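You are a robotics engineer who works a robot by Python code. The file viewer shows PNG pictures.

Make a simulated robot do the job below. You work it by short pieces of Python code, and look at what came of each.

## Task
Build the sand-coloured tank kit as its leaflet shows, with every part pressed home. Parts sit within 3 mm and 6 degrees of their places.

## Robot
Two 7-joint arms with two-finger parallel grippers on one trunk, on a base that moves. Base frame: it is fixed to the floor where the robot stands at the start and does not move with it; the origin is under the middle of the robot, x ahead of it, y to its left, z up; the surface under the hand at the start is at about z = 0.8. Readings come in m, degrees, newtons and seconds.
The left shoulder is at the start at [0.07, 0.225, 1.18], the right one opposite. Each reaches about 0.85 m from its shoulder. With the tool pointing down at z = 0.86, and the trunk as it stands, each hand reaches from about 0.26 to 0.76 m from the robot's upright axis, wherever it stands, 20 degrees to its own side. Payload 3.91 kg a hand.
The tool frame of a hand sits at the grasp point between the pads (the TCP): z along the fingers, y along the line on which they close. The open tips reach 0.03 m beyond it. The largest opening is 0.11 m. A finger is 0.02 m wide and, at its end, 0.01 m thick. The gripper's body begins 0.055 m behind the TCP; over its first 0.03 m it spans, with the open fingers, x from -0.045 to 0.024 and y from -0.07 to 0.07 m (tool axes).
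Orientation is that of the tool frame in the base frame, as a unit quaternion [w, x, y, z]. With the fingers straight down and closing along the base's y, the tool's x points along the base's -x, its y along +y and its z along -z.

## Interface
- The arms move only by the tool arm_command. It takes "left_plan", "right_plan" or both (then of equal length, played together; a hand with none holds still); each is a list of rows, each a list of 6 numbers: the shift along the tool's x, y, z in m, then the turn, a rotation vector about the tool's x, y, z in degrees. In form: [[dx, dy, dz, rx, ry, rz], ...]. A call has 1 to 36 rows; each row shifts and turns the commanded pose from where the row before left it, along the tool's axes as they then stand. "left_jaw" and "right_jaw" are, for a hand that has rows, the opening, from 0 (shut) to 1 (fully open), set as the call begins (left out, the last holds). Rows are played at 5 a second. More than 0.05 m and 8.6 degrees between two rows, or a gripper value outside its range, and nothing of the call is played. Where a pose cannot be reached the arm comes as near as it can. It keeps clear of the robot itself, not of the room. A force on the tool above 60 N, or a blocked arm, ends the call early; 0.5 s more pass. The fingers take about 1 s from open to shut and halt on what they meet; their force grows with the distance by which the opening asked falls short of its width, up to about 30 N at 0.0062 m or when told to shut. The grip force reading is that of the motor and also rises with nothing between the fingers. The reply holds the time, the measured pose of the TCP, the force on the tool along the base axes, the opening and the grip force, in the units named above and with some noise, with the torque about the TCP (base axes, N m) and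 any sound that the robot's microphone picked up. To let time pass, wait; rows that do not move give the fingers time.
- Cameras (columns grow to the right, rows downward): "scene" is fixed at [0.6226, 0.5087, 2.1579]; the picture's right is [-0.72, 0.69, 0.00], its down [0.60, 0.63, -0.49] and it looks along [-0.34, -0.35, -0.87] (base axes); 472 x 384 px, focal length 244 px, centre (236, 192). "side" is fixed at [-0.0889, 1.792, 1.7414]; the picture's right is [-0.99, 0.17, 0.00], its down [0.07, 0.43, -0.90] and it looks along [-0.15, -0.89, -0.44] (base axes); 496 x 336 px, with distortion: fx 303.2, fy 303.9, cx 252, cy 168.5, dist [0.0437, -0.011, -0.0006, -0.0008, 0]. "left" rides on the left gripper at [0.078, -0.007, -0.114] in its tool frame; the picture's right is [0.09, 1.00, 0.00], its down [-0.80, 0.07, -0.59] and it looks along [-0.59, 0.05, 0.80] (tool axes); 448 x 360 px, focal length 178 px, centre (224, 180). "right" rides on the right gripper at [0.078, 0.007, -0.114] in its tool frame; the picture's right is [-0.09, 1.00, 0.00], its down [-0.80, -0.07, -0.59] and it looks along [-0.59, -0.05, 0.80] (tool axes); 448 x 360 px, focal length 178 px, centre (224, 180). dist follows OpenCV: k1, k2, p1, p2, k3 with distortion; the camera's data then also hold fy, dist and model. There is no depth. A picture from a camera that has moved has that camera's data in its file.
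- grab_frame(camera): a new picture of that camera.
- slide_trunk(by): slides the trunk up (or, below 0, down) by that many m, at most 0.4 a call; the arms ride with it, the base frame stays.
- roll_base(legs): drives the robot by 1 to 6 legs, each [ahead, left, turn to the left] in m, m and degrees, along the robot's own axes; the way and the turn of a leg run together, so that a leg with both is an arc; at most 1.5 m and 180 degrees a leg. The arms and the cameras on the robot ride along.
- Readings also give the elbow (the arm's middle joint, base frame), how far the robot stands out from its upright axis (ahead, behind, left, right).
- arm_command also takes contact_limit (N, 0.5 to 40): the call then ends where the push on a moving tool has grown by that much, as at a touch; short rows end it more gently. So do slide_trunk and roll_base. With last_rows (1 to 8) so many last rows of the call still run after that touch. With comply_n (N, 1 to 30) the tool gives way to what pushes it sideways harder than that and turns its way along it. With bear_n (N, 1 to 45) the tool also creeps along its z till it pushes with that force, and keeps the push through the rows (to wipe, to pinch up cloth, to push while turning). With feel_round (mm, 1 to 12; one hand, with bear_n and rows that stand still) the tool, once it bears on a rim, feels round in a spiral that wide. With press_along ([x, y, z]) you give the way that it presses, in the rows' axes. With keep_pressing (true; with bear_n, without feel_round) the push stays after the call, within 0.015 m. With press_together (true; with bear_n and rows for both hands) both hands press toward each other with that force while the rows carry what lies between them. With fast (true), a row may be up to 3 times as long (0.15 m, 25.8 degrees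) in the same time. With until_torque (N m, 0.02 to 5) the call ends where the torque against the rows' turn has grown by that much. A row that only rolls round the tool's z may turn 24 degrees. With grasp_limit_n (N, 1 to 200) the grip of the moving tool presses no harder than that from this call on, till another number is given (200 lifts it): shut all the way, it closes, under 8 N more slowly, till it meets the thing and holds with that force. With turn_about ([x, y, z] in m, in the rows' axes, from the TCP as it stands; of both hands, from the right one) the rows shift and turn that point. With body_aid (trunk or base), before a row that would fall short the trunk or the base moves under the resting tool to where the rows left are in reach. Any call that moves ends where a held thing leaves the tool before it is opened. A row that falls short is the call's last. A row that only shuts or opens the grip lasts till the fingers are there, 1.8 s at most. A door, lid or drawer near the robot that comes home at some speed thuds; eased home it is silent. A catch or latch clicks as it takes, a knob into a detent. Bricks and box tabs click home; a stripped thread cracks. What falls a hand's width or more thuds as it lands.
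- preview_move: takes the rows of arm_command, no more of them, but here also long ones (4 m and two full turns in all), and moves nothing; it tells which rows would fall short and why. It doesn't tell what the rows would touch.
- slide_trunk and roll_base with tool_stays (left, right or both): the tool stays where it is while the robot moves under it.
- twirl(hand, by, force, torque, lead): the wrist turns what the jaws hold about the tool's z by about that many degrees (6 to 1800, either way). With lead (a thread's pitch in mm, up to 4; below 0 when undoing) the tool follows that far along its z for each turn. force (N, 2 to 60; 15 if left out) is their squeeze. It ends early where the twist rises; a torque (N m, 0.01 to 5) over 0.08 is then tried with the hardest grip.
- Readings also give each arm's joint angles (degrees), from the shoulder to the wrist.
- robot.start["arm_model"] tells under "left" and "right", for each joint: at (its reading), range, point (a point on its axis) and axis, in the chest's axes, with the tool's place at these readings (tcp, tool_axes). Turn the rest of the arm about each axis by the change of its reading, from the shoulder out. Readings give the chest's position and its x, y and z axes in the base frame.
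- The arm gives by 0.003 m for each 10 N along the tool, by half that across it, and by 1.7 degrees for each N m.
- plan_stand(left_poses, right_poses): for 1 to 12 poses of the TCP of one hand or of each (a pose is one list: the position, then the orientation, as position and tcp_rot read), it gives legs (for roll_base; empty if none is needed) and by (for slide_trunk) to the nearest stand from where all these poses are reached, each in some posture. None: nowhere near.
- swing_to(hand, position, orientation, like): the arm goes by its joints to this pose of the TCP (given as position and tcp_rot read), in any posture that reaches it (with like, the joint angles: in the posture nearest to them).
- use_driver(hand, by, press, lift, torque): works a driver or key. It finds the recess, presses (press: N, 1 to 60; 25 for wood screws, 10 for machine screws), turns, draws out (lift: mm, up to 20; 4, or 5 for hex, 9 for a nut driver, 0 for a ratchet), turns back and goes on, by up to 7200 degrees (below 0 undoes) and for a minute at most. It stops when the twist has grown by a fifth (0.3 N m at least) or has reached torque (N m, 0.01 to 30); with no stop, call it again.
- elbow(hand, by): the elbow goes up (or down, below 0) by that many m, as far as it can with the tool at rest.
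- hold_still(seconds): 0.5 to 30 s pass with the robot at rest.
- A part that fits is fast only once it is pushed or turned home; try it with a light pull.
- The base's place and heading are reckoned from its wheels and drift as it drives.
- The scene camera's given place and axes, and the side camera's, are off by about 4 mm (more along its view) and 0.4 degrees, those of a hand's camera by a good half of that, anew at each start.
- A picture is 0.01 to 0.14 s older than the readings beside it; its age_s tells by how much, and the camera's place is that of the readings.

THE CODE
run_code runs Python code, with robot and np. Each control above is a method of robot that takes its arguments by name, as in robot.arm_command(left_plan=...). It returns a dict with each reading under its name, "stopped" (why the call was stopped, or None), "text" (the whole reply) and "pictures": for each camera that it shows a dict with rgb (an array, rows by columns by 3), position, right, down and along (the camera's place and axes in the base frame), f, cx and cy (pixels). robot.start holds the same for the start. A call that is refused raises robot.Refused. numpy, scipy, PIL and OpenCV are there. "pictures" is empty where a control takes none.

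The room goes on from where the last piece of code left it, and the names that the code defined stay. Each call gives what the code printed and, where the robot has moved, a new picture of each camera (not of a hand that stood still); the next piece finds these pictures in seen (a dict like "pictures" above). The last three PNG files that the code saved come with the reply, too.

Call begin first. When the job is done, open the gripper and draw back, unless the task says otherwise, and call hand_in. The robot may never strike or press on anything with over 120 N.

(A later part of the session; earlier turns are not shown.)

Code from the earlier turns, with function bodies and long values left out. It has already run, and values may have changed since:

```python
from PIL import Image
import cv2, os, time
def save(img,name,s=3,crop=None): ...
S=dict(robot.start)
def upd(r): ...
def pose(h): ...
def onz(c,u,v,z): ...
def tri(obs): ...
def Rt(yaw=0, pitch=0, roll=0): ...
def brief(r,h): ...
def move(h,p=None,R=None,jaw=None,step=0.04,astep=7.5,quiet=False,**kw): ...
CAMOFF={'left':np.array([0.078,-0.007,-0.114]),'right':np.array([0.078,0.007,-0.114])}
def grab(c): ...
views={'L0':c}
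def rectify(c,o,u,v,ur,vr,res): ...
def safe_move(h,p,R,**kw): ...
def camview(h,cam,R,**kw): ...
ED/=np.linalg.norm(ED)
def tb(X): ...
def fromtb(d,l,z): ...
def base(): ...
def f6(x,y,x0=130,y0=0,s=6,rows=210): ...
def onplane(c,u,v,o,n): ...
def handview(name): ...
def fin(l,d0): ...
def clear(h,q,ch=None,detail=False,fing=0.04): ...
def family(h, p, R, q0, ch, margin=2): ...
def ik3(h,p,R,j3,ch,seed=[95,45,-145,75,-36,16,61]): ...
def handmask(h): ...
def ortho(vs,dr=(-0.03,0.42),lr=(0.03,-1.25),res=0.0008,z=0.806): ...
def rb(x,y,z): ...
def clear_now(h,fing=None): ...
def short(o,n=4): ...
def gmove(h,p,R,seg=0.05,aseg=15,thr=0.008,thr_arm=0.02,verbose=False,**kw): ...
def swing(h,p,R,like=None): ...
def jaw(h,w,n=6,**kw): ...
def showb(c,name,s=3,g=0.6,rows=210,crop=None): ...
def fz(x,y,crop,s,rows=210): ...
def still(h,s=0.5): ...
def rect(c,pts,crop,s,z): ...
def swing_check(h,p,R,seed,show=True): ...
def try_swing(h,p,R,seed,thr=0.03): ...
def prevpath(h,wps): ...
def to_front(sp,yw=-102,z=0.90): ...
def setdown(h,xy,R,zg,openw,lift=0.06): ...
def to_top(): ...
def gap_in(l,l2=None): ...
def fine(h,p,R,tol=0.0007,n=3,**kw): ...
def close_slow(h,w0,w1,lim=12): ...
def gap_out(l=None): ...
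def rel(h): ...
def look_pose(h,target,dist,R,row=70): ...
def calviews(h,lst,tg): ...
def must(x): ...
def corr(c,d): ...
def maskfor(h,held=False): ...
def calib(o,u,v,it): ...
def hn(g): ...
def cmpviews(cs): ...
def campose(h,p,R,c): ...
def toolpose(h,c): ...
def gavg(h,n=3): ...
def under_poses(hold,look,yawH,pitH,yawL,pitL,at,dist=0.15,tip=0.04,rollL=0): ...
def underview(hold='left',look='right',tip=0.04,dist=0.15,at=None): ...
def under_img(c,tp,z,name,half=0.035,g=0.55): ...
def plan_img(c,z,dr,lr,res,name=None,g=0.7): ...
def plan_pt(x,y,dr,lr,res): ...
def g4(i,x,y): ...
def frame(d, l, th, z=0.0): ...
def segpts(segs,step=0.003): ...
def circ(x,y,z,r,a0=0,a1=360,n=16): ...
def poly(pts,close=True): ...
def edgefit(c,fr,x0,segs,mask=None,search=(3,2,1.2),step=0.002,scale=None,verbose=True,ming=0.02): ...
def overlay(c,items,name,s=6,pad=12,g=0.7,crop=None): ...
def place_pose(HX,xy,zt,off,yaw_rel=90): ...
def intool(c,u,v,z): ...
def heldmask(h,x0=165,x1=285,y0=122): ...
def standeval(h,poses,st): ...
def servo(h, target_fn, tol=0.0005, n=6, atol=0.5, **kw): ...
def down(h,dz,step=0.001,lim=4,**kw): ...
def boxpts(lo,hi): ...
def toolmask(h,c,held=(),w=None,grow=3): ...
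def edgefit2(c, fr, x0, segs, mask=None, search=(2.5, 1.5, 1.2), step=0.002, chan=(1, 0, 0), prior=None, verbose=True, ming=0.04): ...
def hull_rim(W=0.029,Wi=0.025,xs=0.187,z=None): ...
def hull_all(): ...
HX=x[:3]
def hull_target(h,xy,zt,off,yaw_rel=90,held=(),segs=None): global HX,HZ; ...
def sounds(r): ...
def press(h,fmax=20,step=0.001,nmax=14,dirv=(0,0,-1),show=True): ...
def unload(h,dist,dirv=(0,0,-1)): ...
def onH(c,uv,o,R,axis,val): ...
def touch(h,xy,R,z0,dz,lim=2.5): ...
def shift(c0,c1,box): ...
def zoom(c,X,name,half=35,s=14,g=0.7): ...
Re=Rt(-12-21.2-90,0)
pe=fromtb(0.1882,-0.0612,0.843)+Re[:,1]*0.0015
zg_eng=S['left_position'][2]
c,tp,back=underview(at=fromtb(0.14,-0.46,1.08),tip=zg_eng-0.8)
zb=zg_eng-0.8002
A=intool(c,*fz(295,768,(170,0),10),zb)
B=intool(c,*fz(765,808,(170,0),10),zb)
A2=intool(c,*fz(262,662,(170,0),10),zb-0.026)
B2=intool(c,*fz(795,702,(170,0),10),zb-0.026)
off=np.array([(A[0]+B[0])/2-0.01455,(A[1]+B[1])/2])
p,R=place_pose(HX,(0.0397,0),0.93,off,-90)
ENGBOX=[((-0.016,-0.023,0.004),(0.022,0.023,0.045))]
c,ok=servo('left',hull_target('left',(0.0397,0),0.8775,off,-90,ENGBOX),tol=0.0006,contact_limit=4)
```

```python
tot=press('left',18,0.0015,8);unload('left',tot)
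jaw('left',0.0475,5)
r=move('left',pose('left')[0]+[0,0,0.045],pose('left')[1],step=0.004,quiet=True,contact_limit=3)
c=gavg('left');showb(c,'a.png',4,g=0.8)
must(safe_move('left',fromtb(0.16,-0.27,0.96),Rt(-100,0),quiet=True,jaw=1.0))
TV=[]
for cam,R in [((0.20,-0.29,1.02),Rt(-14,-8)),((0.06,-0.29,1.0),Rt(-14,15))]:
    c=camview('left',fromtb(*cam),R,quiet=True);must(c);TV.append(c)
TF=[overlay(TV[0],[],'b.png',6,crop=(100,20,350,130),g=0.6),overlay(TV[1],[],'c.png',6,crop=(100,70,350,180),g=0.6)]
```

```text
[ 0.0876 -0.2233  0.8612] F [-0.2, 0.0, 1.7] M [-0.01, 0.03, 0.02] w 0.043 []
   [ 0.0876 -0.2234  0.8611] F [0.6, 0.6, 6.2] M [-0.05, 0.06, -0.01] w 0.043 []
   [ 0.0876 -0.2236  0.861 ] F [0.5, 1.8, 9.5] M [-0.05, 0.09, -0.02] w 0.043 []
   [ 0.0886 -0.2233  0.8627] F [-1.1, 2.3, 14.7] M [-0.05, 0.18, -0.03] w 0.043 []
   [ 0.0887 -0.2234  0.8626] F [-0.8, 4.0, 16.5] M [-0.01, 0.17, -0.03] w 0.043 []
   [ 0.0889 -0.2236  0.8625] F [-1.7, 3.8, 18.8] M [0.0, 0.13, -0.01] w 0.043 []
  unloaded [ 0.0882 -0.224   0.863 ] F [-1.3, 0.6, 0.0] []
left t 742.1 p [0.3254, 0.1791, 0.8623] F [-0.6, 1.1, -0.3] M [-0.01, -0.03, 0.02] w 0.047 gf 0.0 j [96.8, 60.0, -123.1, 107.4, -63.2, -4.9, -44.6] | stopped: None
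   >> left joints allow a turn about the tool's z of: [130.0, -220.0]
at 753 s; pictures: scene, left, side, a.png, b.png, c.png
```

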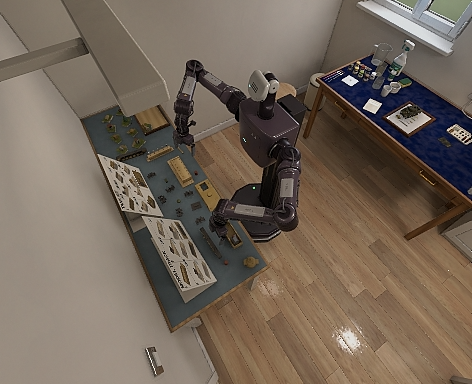

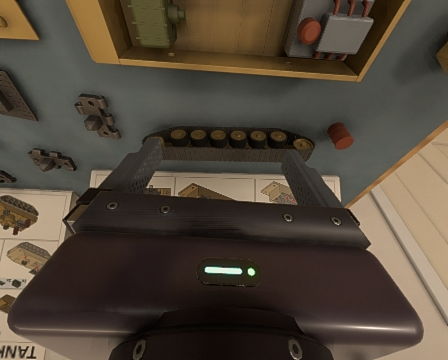

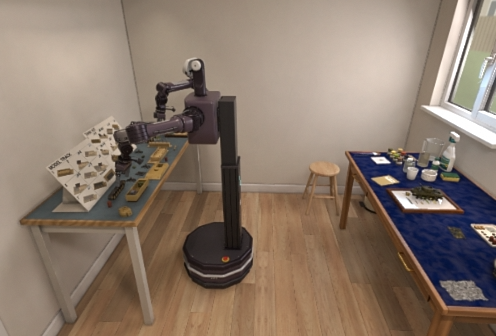

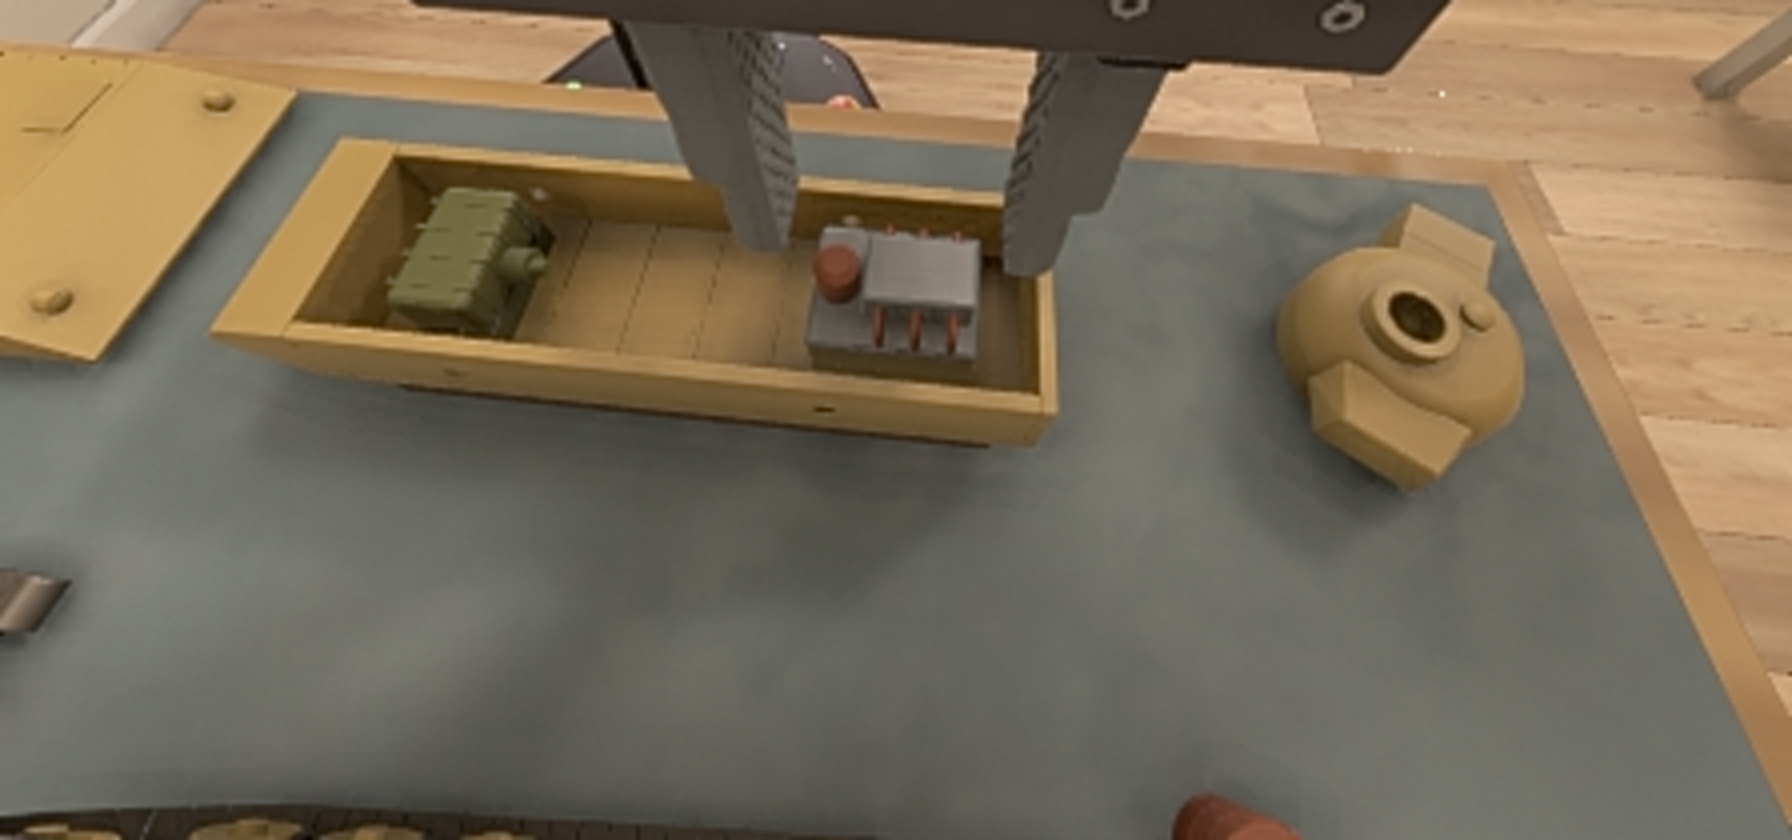

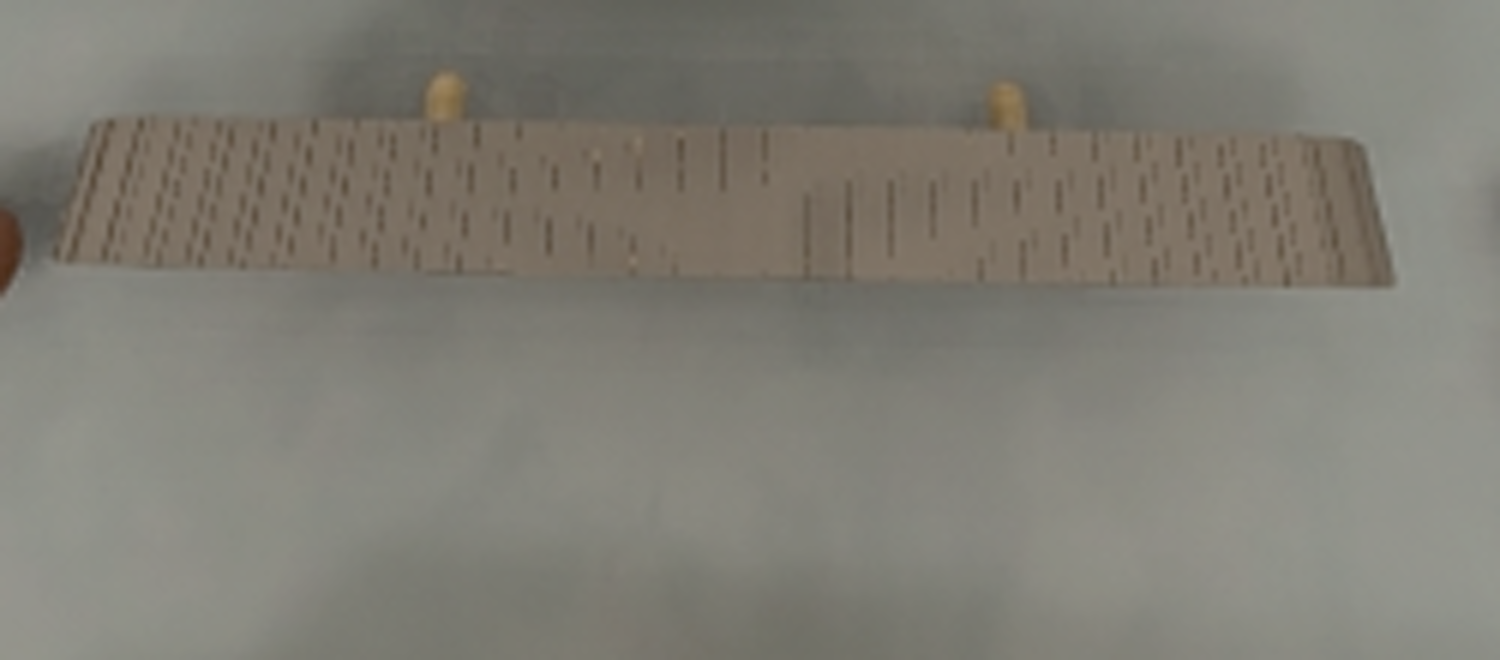

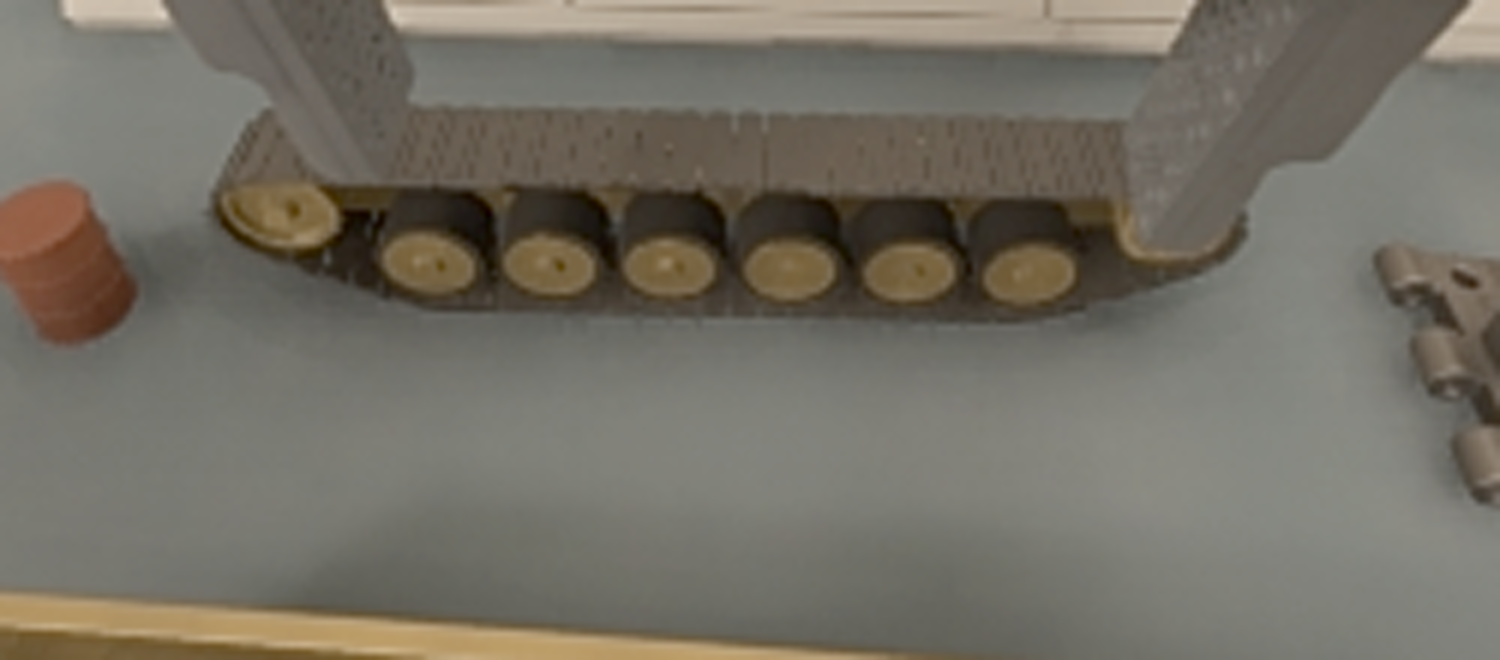

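```python
must(safe_move('left',fromtb(0.17,-0.29,0.95),Rt(-100,0),quiet=True))
c=camview('left',fromtb(0.33,-0.29,1.0),Rt(-192,10),quiet=True);must(c);TV.append(c);print(short(clear_now('left')))
TF.append(overlay(TV[2],[],'a.png',6,crop=(100,60,350,170),g=0.6))
```

```text
{'h3': 0.035, 'h0': 0.07, 'h1': 0.088, 'wrist': 0.095}
at 759 s; pictures: scene, left, side, a.png
```

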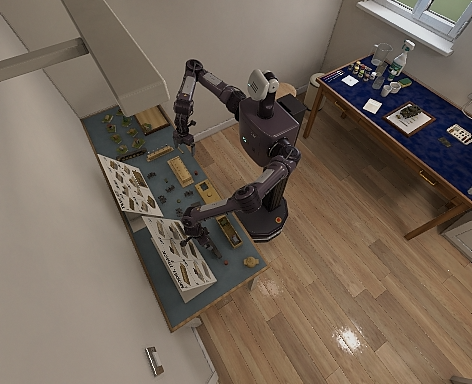

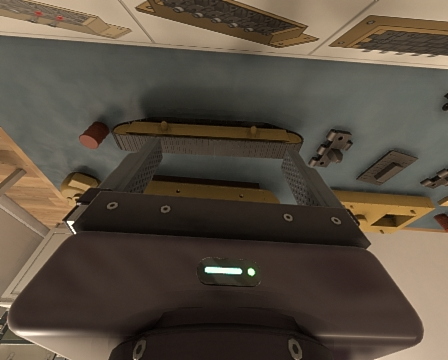

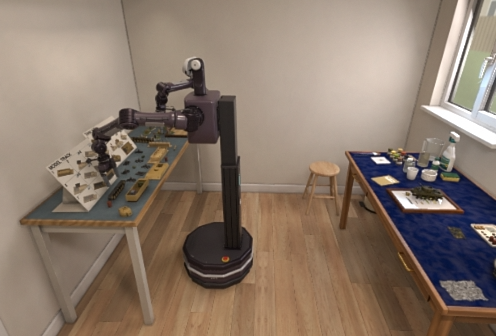

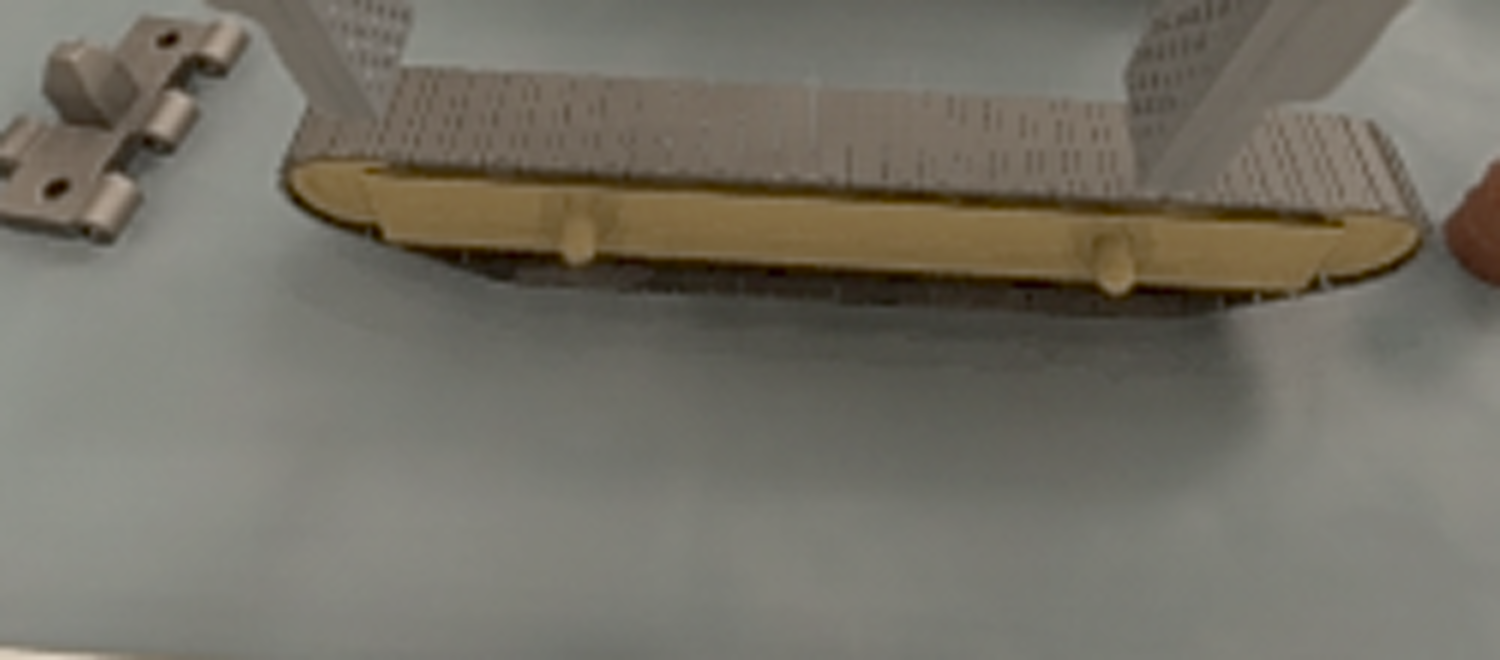

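```python
for n,o in dict(
 tipL=[(0,449,72),(2,1118,283)],
 tipR=[(0,1006,82),(2,577,251)],
 endL_pegside=[(0,92,122),(2,1430,228)],
 endR_pegside=[(0,1366,142),(2,281,180)],
 endL_out=[(0,52,262),(1,210,200)],
 endR_out=[(0,1396,287),(1,1250,228)],
 ).items():
    X,e=tri([(TV[i],*TF[i](x,y)) for i,x,y in o]);print(n,tb(X),e)
for z in (0.836,0.838,0.840):
    print(z,'top edges from above',[tb(onz(TV[0],*TF[0](*pp),z))[0].round(4) for pp in [(740,125),(740,277)]],'from front',[tb(onz(TV[1],*TF[1](*pp),z))[0].round(4) for pp in [(740,113),(740,192)]],'from back',[tb(onz(TV[2],*TF[2](*pp),z))[0].round(4) for pp in [(840,186),(840,88)]])
print('bottom edges',tb(onz(TV[1],*TF[1](740,318),0.8)),tb(onz(TV[2],*TF[2](840,303),0.8)))
o,R=frame(0.2105,-0.285,0)
for dd in (0.2135,):
  for pp in [(580,218),(1116,249),(840,200),(840,272)]: print(tb(onplane(TV[2],*TF[2](*pp),fromtb(dd,0,0),ED)))
```

```text
tipL [ 0.2289 -0.2327  0.8291] [0.001, 0.001]
tipR [ 0.233  -0.3293  0.8295] [0.0007, 0.0007]
endL_pegside [ 0.2164 -0.1778  0.8364] [0.0011, 0.0011]
endR_pegside [ 0.2264 -0.3866  0.8332] [0.0, 0.0]
endL_out [ 0.1962 -0.1785  0.8369] [0.0006, 0.0006]
endR_out [ 0.2053 -0.3862  0.8343] [0.0, 0.0]
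0.836 top edges from above [np.float64(0.2225), np.float64(0.2005)] from front [np.float64(0.2289), np.float64(0.2062)] from back [np.float64(0.2187), np.float64(0.1958)]
0.838 top edges from above [np.float64(0.2223), np.float64(0.2005)] from front [np.float64(0.2269), np.float64(0.2044)] from back [np.float64(0.2201), np.float64(0.1975)]
0.84 top edges from above [np.float64(0.222), np.float64(0.2005)] from front [np.float64(0.2248), np.float64(0.2027)] from back [np.float64(0.2214), np.float64(0.1991)]
bottom edges [ 0.2015 -0.2843  0.8   ] [ 0.222  -0.2812  0.8   ]
[ 0.2135 -0.3358  0.8087]
[ 0.2135 -0.2285  0.8155]
[ 0.2135 -0.2832  0.8237]
[ 0.2135 -0.2814  0.7972]
at 759 s; pictures: none, as the robot has not moved
```

```python
must(safe_move('left',fromtb(0.15,-0.29,0.93),Rt(-102,0),quiet=True,jaw=0.0))
must(safe_move('left',fromtb(0.09,-0.287,0.90),Rt(-102,0),quiet=True))
upd(robot.hold_still(seconds=0.5));cA=gavg('left');pA,RA=pose('left')
r=down('left',0.036,0.004,3)
v=RA.T@(-ED)*0.001
r=upd(robot.arm_command(left_plan=[[float(v[0]),float(v[1]),float(v[2]),0,0,0]]*20,contact_limit=3));brief(r,'left');print(tb(pose('left')[0]))
if r['stopped']:
    tot=press('left',5,0.0005,4,-ED);unload('left',tot+0.006,-ED)
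move('left',fromtb(0.09,-0.287,0.865),RA,step=0.003,quiet=True)
move('left',pA,RA,quiet=True);upd(robot.hold_still(seconds=0.5));cB=gavg('left')
for cc in (cA,cB): x=edgefit2(cc,frame,[*HX,0.002],hull_all(),toolmask('left',cc,grow=1))
showb(cB,'a.png',4,g=0.8)
```

```text
down -> [ 0.0883 -0.2868  0.8642] F [0.5, 0.1, 0.4] M [0.04, -0.02, -0.01] w 0.0003 free []
left t 770.2 p [0.2939, 0.121, 0.8634] F [-0.2, -0.1, 0.4] M [0.01, 0.03, 0.01] w 0.0003 gf 22.5 j [94.2, 53.4, -119.9, 113.0, -64.4, -8.0, 57.6] | stopped: None
   >> left joints allow a turn about the tool's z of: [230.0, -120.0]
[ 0.0691 -0.2869  0.8634]
fit [  0.091   -0.1851 -90.4456   0.0004] n 292 / 548 rms px 0.11
fit [  0.0893  -0.1828 -91.459   -0.0038] n 188 / 548 rms px 0.45
at 773 s; pictures: scene, left, side, a.png
```

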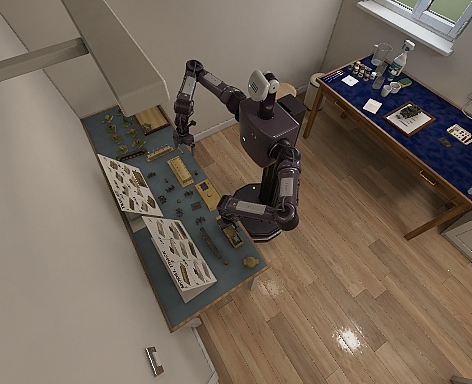

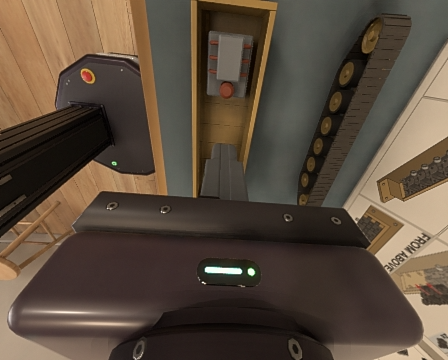

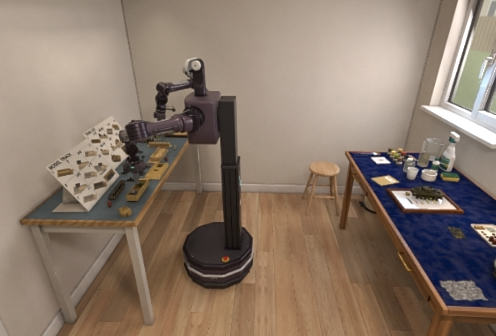

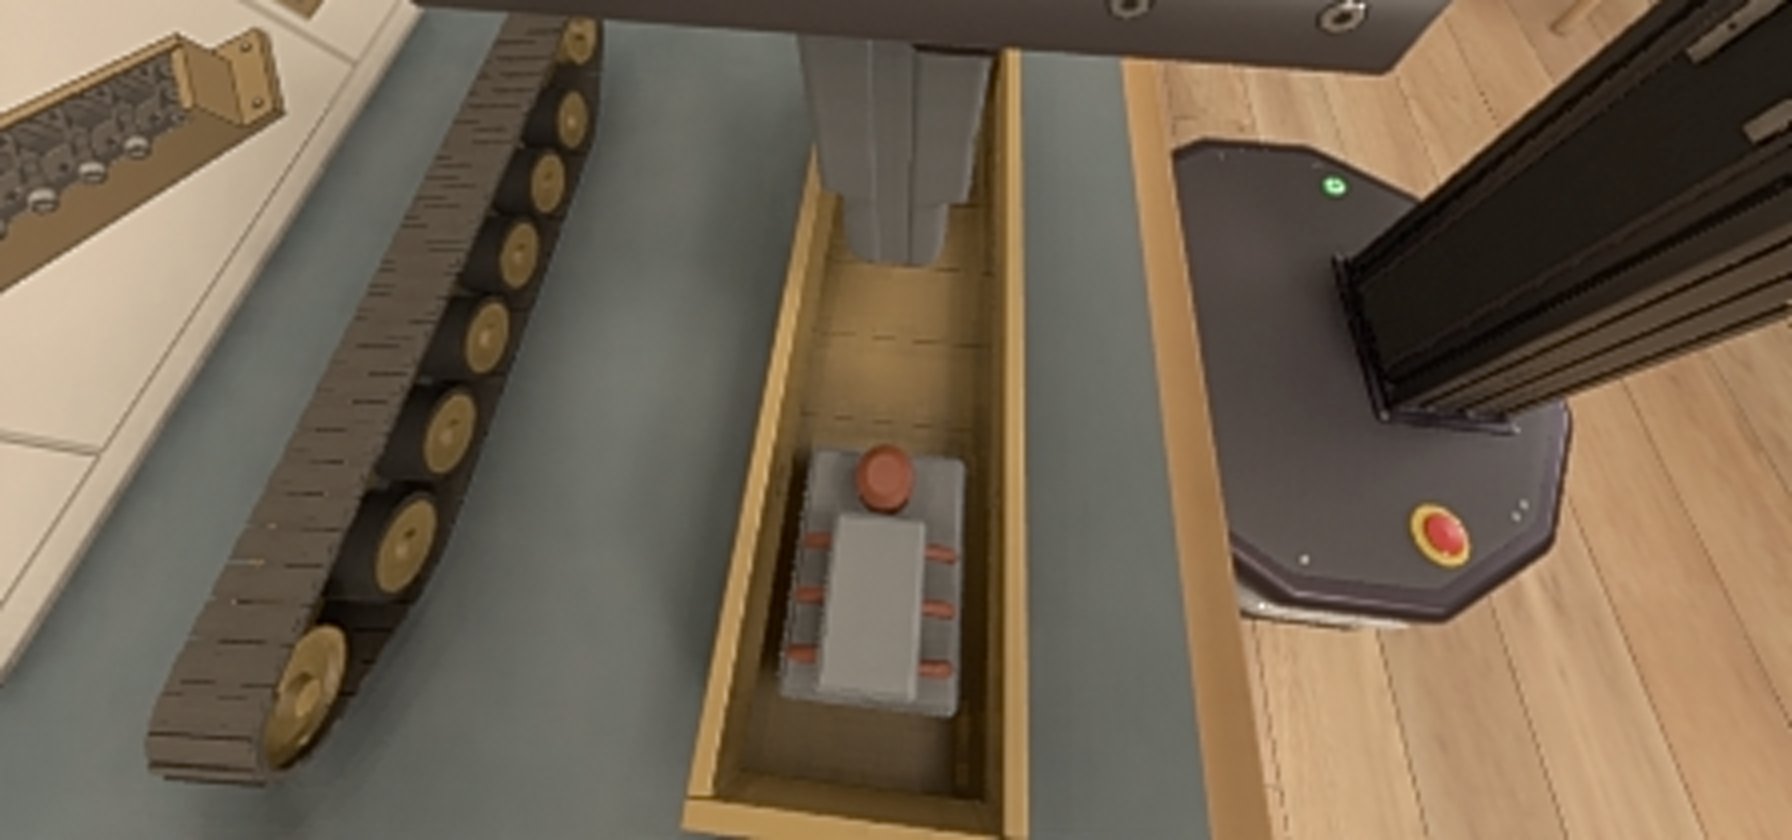

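```python
import inspect
c=gavg('left');showb(c,'a.png',3,0.6,260)
cs=grab('scene');save(cs['rgb'],'b.png',3)
c2=gavg('right');showb(c2,'c.png',3,0.6,260)
print(tb(pose('left')[0]),tb(pose('right')[0]))
```

```text
[ 0.0862 -0.2875  0.899 ] [ 0.0791 -0.7809  1.0611]
at 773 s; pictures: a.png, b.png, c.png
```

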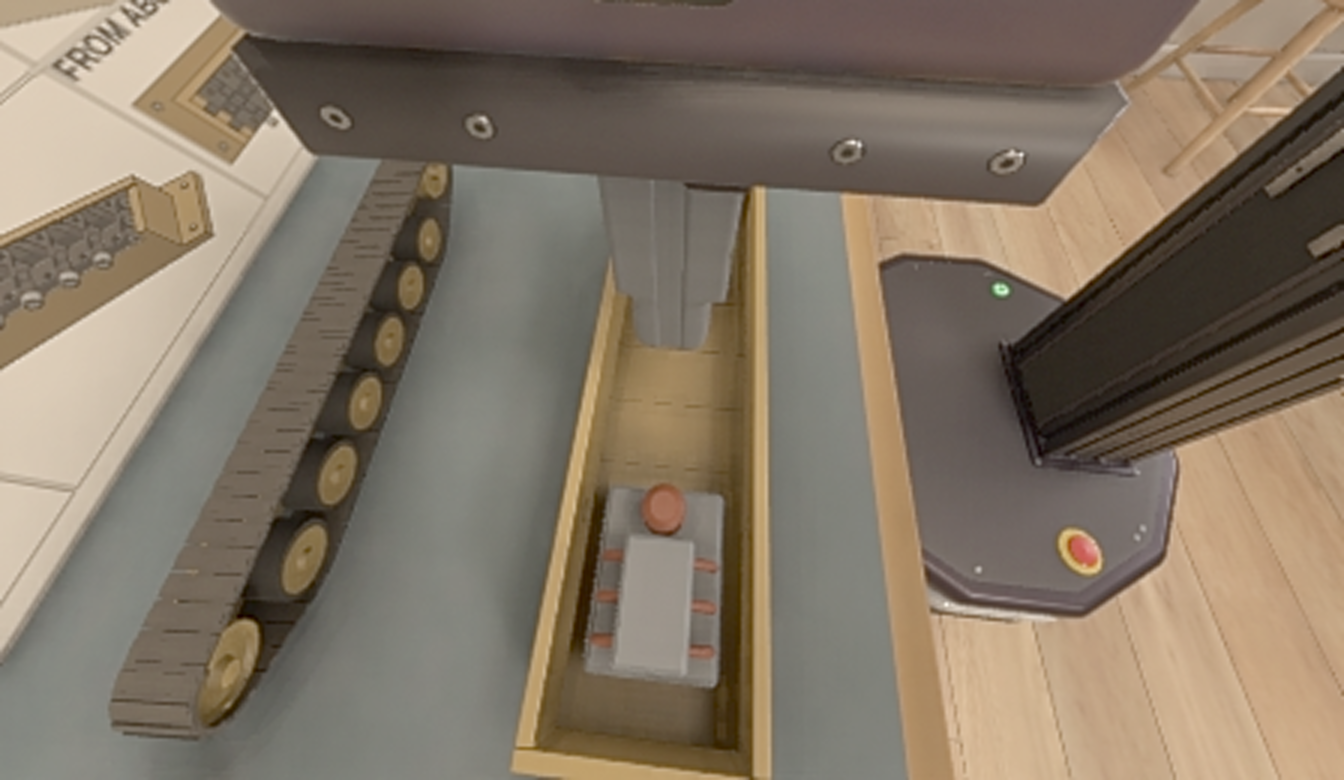

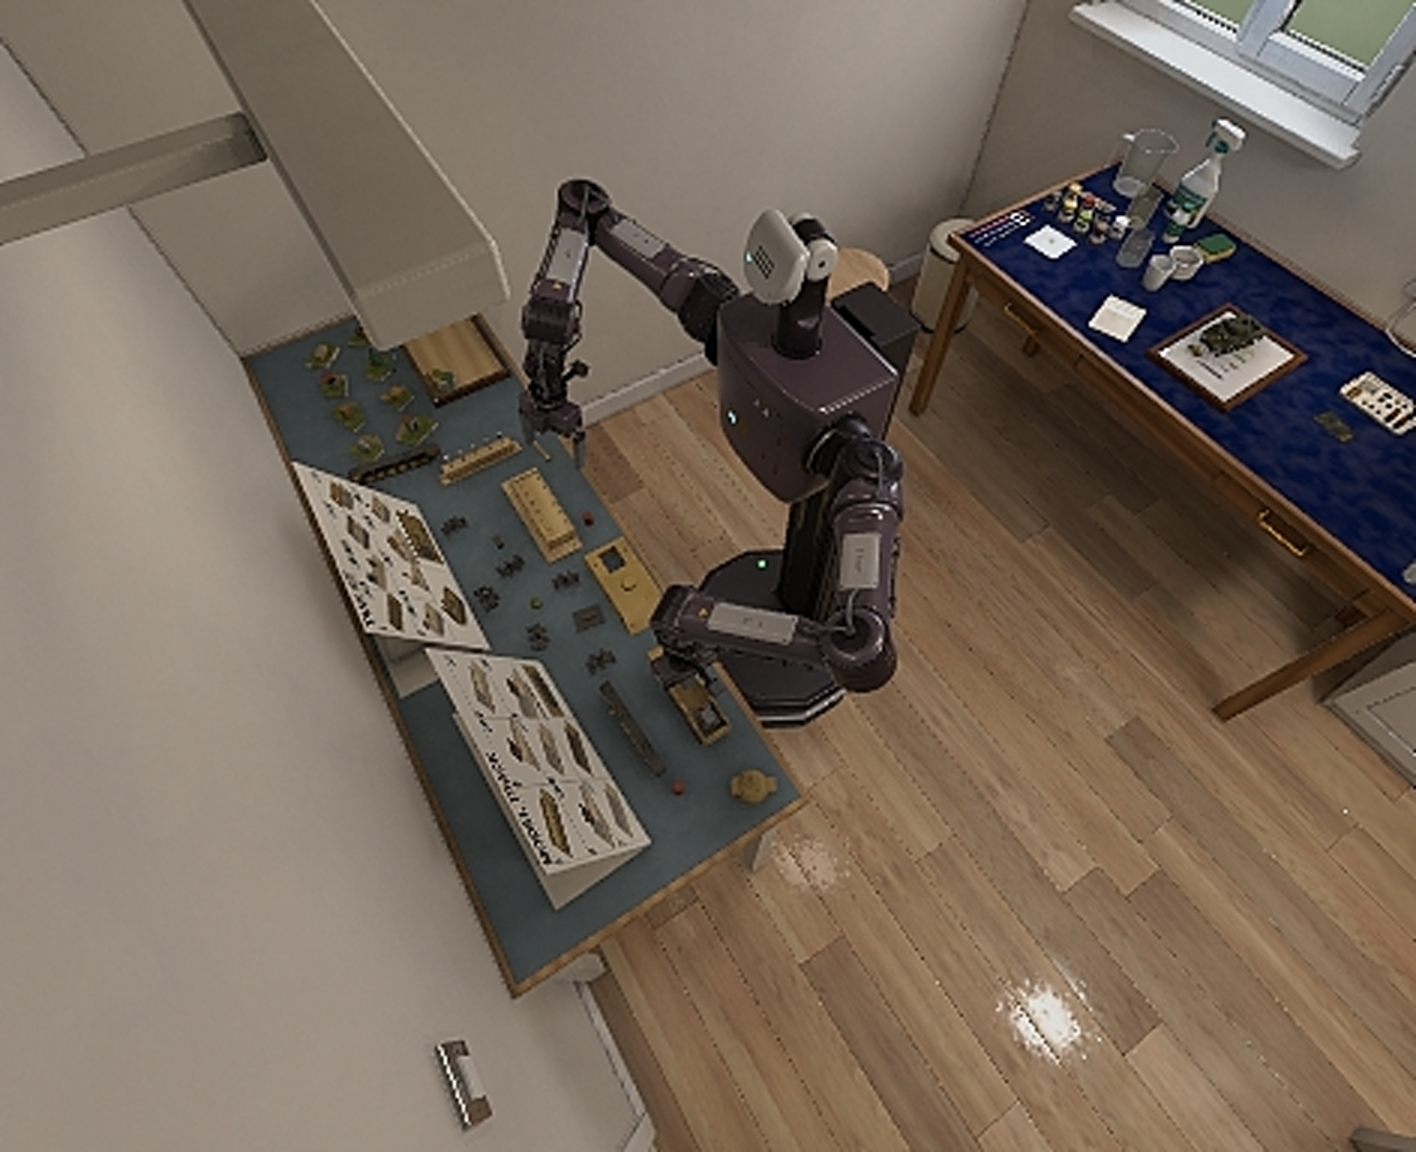

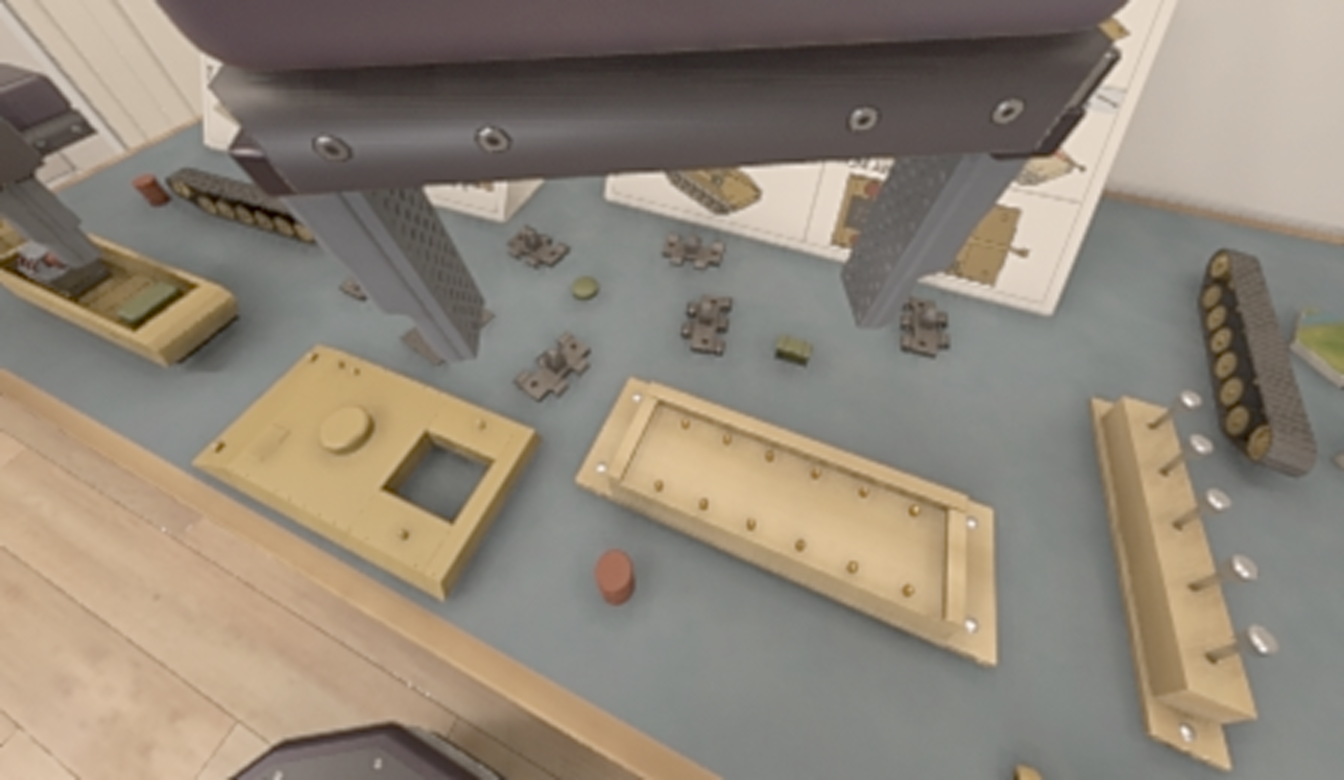

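```python
x=edgefit2(c,frame,[0.085,-0.1845,-90.4,0.001],hull_all(),toolmask('left',c,grow=1),search=(6,4,2.5,1.5,1.2))
overlay(c,[(frame(*x),hull_all(),(255,0,0))],'a.png',None)
must(safe_move('left',fromtb(0.088,-0.25,0.96),Rt(-102,0),quiet=True))
c=gavg('left');
x=edgefit2(c,frame,x,hull_all(),toolmask('left',c,grow=1),search=(2.5,1.5,1.2))
overlay(c,[(frame(*x),hull_all(),(255,0,0))],'b.png',None)
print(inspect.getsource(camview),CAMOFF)
```

```text
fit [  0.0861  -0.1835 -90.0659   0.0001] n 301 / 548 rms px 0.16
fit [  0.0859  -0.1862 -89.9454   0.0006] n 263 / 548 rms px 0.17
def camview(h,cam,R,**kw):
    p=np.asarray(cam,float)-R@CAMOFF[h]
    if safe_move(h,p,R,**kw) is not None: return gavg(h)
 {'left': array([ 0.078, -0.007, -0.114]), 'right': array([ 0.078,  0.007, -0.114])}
at 774 s; pictures: scene, left, side, a.png, b.png
```

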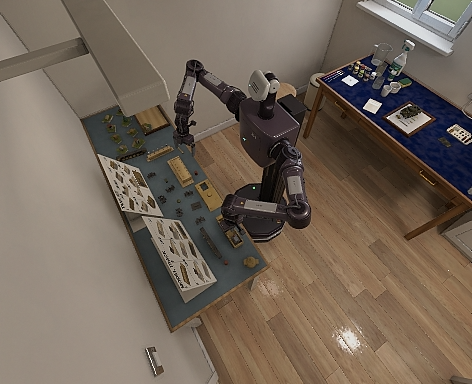

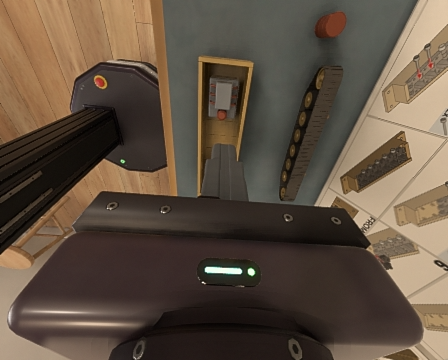

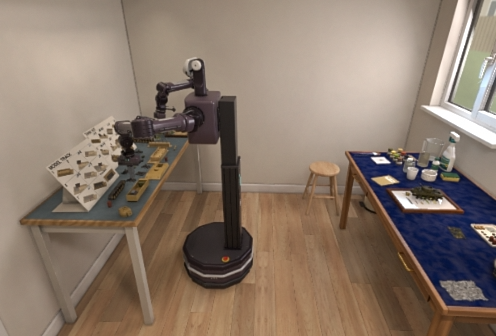

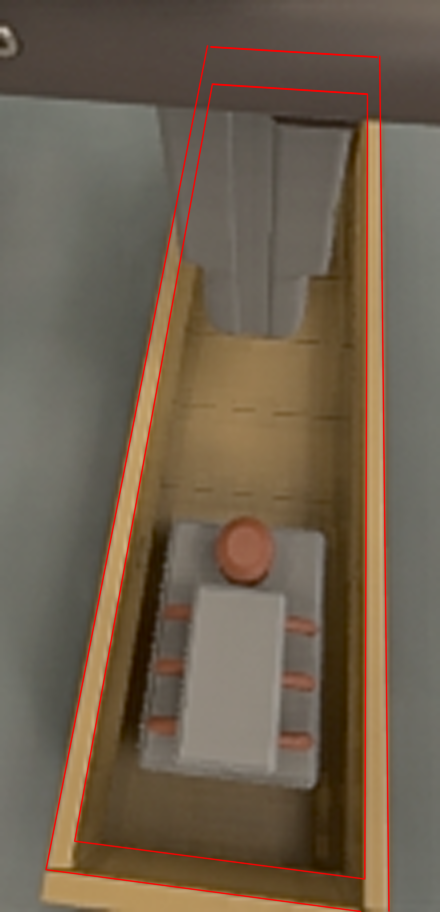

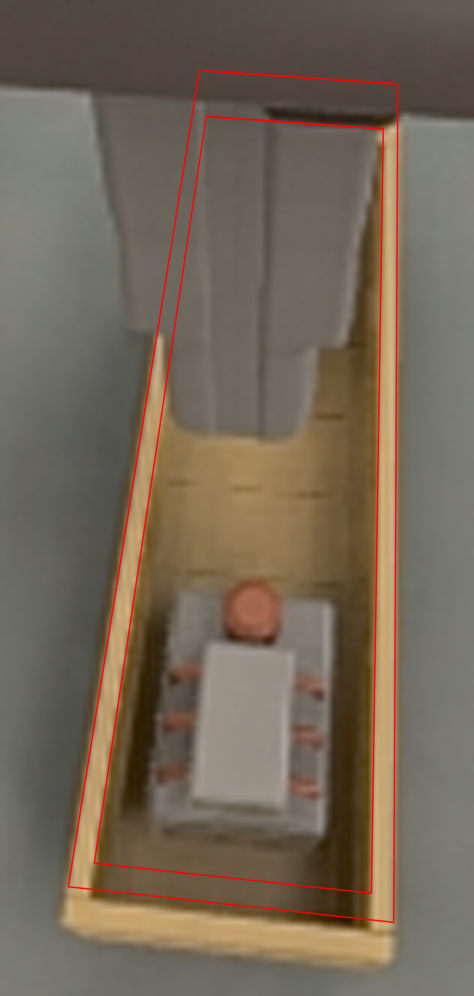

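```python
HX=np.array([0.086,-0.1848,-90.0])
for yaw,pit,cam in [(-12,55,(-0.10,-0.20,0.87)),(-45,55,(-0.07,-0.12,0.87)),(-60,55,(-0.05,-0.08,0.87)),(-30,55,(-0.08,-0.16,0.87))]:
    R=Rt(yaw,pit);p=fromtb(*cam)-R@CAMOFF['left']
    print(yaw,pit,tb(p),prevpath('left',[(fromtb(0.0,-0.2,0.97),Rt(yaw,20)),(p,R)])[:300])
```

```text
-12 55 [ 0.0381 -0.193   0.8685] every row is in reach
-45 55 [ 0.0497 -0.1893  0.8685] every row is in reach
-60 55 [ 0.0476 -0.1779  0.8685] every row is in reach
-30 55 [ 0.0535 -0.196   0.8685] every row is in reach
at 774 s; pictures: scene, side
```

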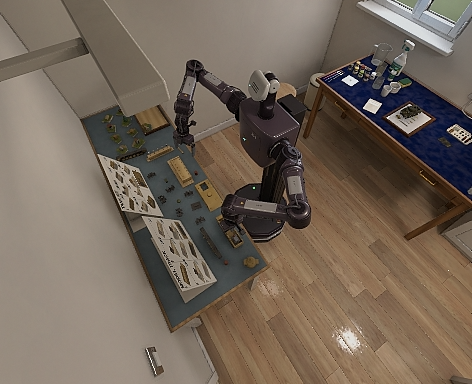

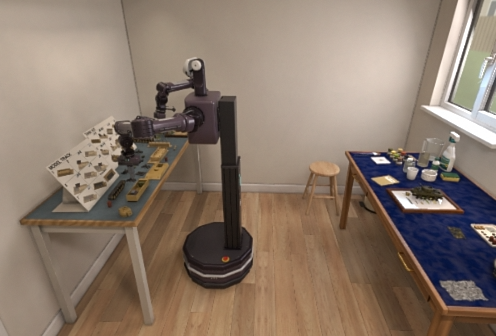

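```python
R=Rt(-25,68);p=fromtb(0.03,-0.27,0.89)
print(prevpath('left',[(fromtb(0.03,-0.25,0.97),Rt(-40,20)),(p,R)])[:300])
must(safe_move('left',fromtb(0.03,-0.25,0.97),Rt(-40,20),quiet=True))
must(safe_move('left',p,R))
c=gavg('left',5);cside=c;print(tb(c['position']))
showb(c,'a.png',3,0.6)
def hull_side(sg):
    y=0.029*sg
    s=poly([(0,y,0.8493),(0.205,y,0.8493)],False)+poly([(0,y,0.815),(0.187,y,0.815)],False)+[((0,y,0.815),(0,y,0.8493))]
    for x in (0.0555,0.151):
        a=np.radians(np.linspace(0,360,13));P=np.c_[x+0.0035*np.cos(a),np.full(13,y),0.8335+0.0035*np.sin(a)]
        s+=[(P[i],P[i+1]) for i in range(12)]
    return s
o,Rh=frame(*HX);print(Rh@[0,1,0]@ED)
overlay(c,[(frame(*HX),hull_side(-1),(255,0,0))],'b.png',None,pad=25)
```

```text
every row is in reach
left t 778.7 p [0.2605, 0.1453, 0.8905] F [0.4, 0.1, -0.1] M [0.04, -0.02, -0.03] w 0.0003 gf 22.2 j [57.2, 74.2, -142.3, 125.9, 69.2, -18.7, 49.1] | stopped: None
   >> left joints allow a turn about the tool's z of: [220.0, -120.0]
   err mm [ 1.3234 -0.3659  0.5   ] deg [-0.07  0.08 -0.29]
[-0.1027 -0.2461  0.8608]
0.9999999999999998
at 779 s; pictures: scene, left, side, a.png, b.png
```

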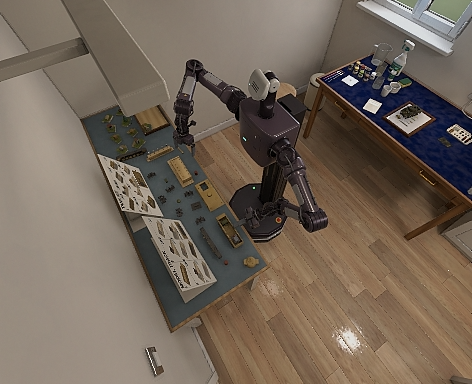

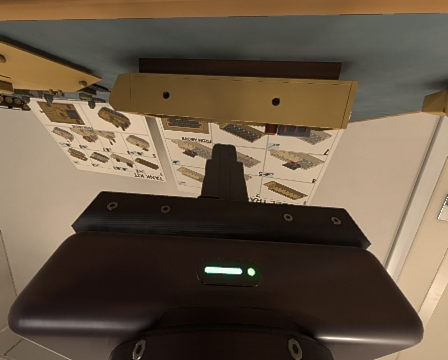

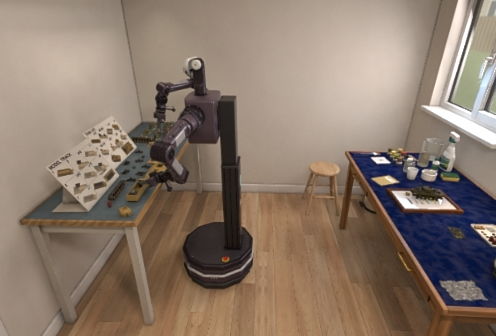

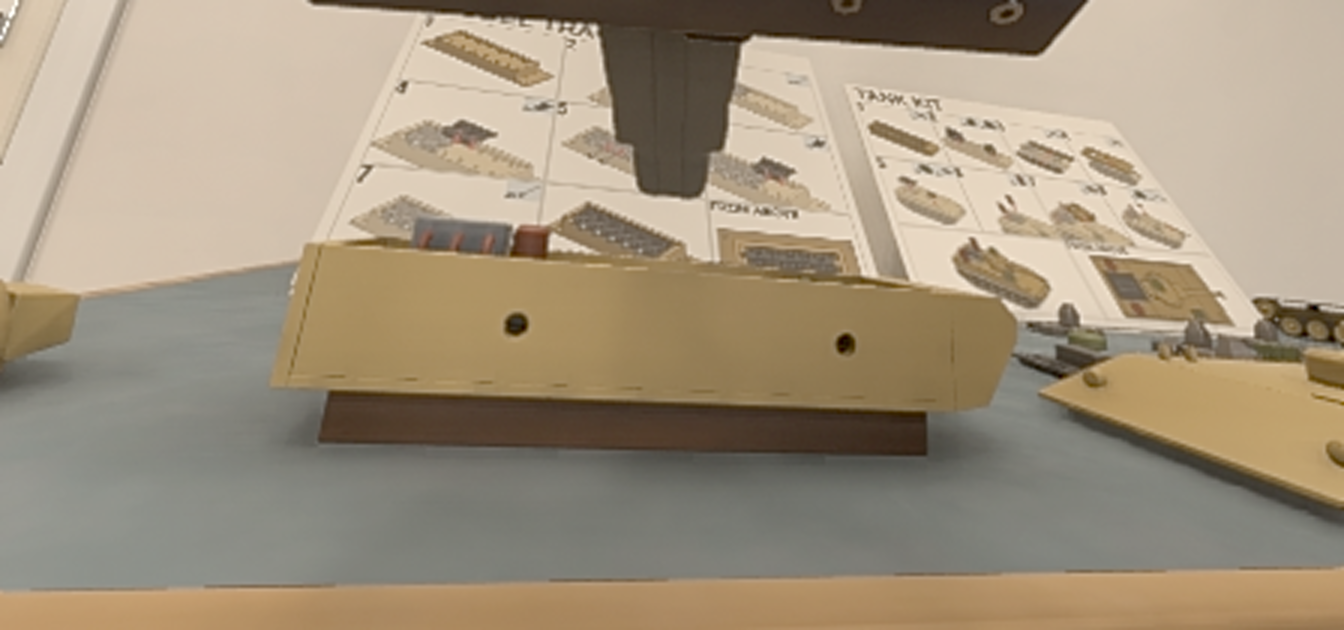

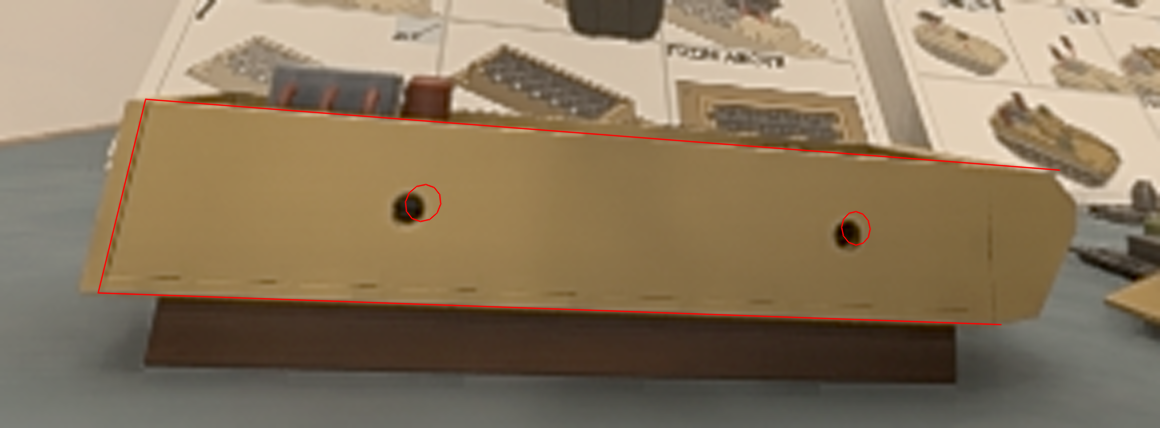

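```python
o,Rh=frame(*HX)
def grid_img(c,o,u,v,ur,vr,res,name,g=0.6,tick=0.005):
    im=rectify(c,o,u,v,ur,vr,res);im=np.ascontiguousarray((255*(im/255.)**g).astype(np.uint8))
    H,W=im.shape[:2]
    for t in np.arange(np.ceil(ur[0]/tick)*tick,ur[1],tick):
        k=int(round((t-ur[0])/res));big=abs(t/(2*tick)-round(t/(2*tick)))<1e-3
        cv2.line(im,(k,0),(k,14 if big else 7),(255,0,0),1)
        if big: cv2.putText(im,'%d'%round(t*1000),(k-10,28),0,0.4,(255,255,0))
    for t in np.arange(np.ceil(vr[0]/tick)*tick,vr[1],tick):
        k=int(round((vr[1]-t)/res));big=abs(t/(2*tick)-round(t/(2*tick)))<1e-3
        cv2.line(im,(0,k),(14 if big else 7,k),(255,0,0),1)
        if big: cv2.putText(im,'%d'%round(t*1000),(16,k+4),0,0.4,(255,255,0))
    Image.fromarray(im).save(name);return lambda x,y:(ur[0]+x*res,vr[1]-y*res)
f=grid_img(cside,o+Rh@[0,-0.029,0.8],Rh[:,0],np.array([0,0,1.]),(-0.02,0.23),(-0.01,0.07),0.00016,'a.png')
for (x,y) in [(320,442),(927,455)]:
    u,v=448-x/3,210-y/3
    X=onz(cside,u,v,0.8);print(tb(X),Rh.T@(X-o))
```

```text
[ 0.0666 -0.1926  0.8   ] [ 0.0078 -0.0194  0.8   ]
[ 0.0658 -0.3662  0.8   ] [ 0.1814 -0.0202  0.8   ]
at 779 s; pictures: a.png
```

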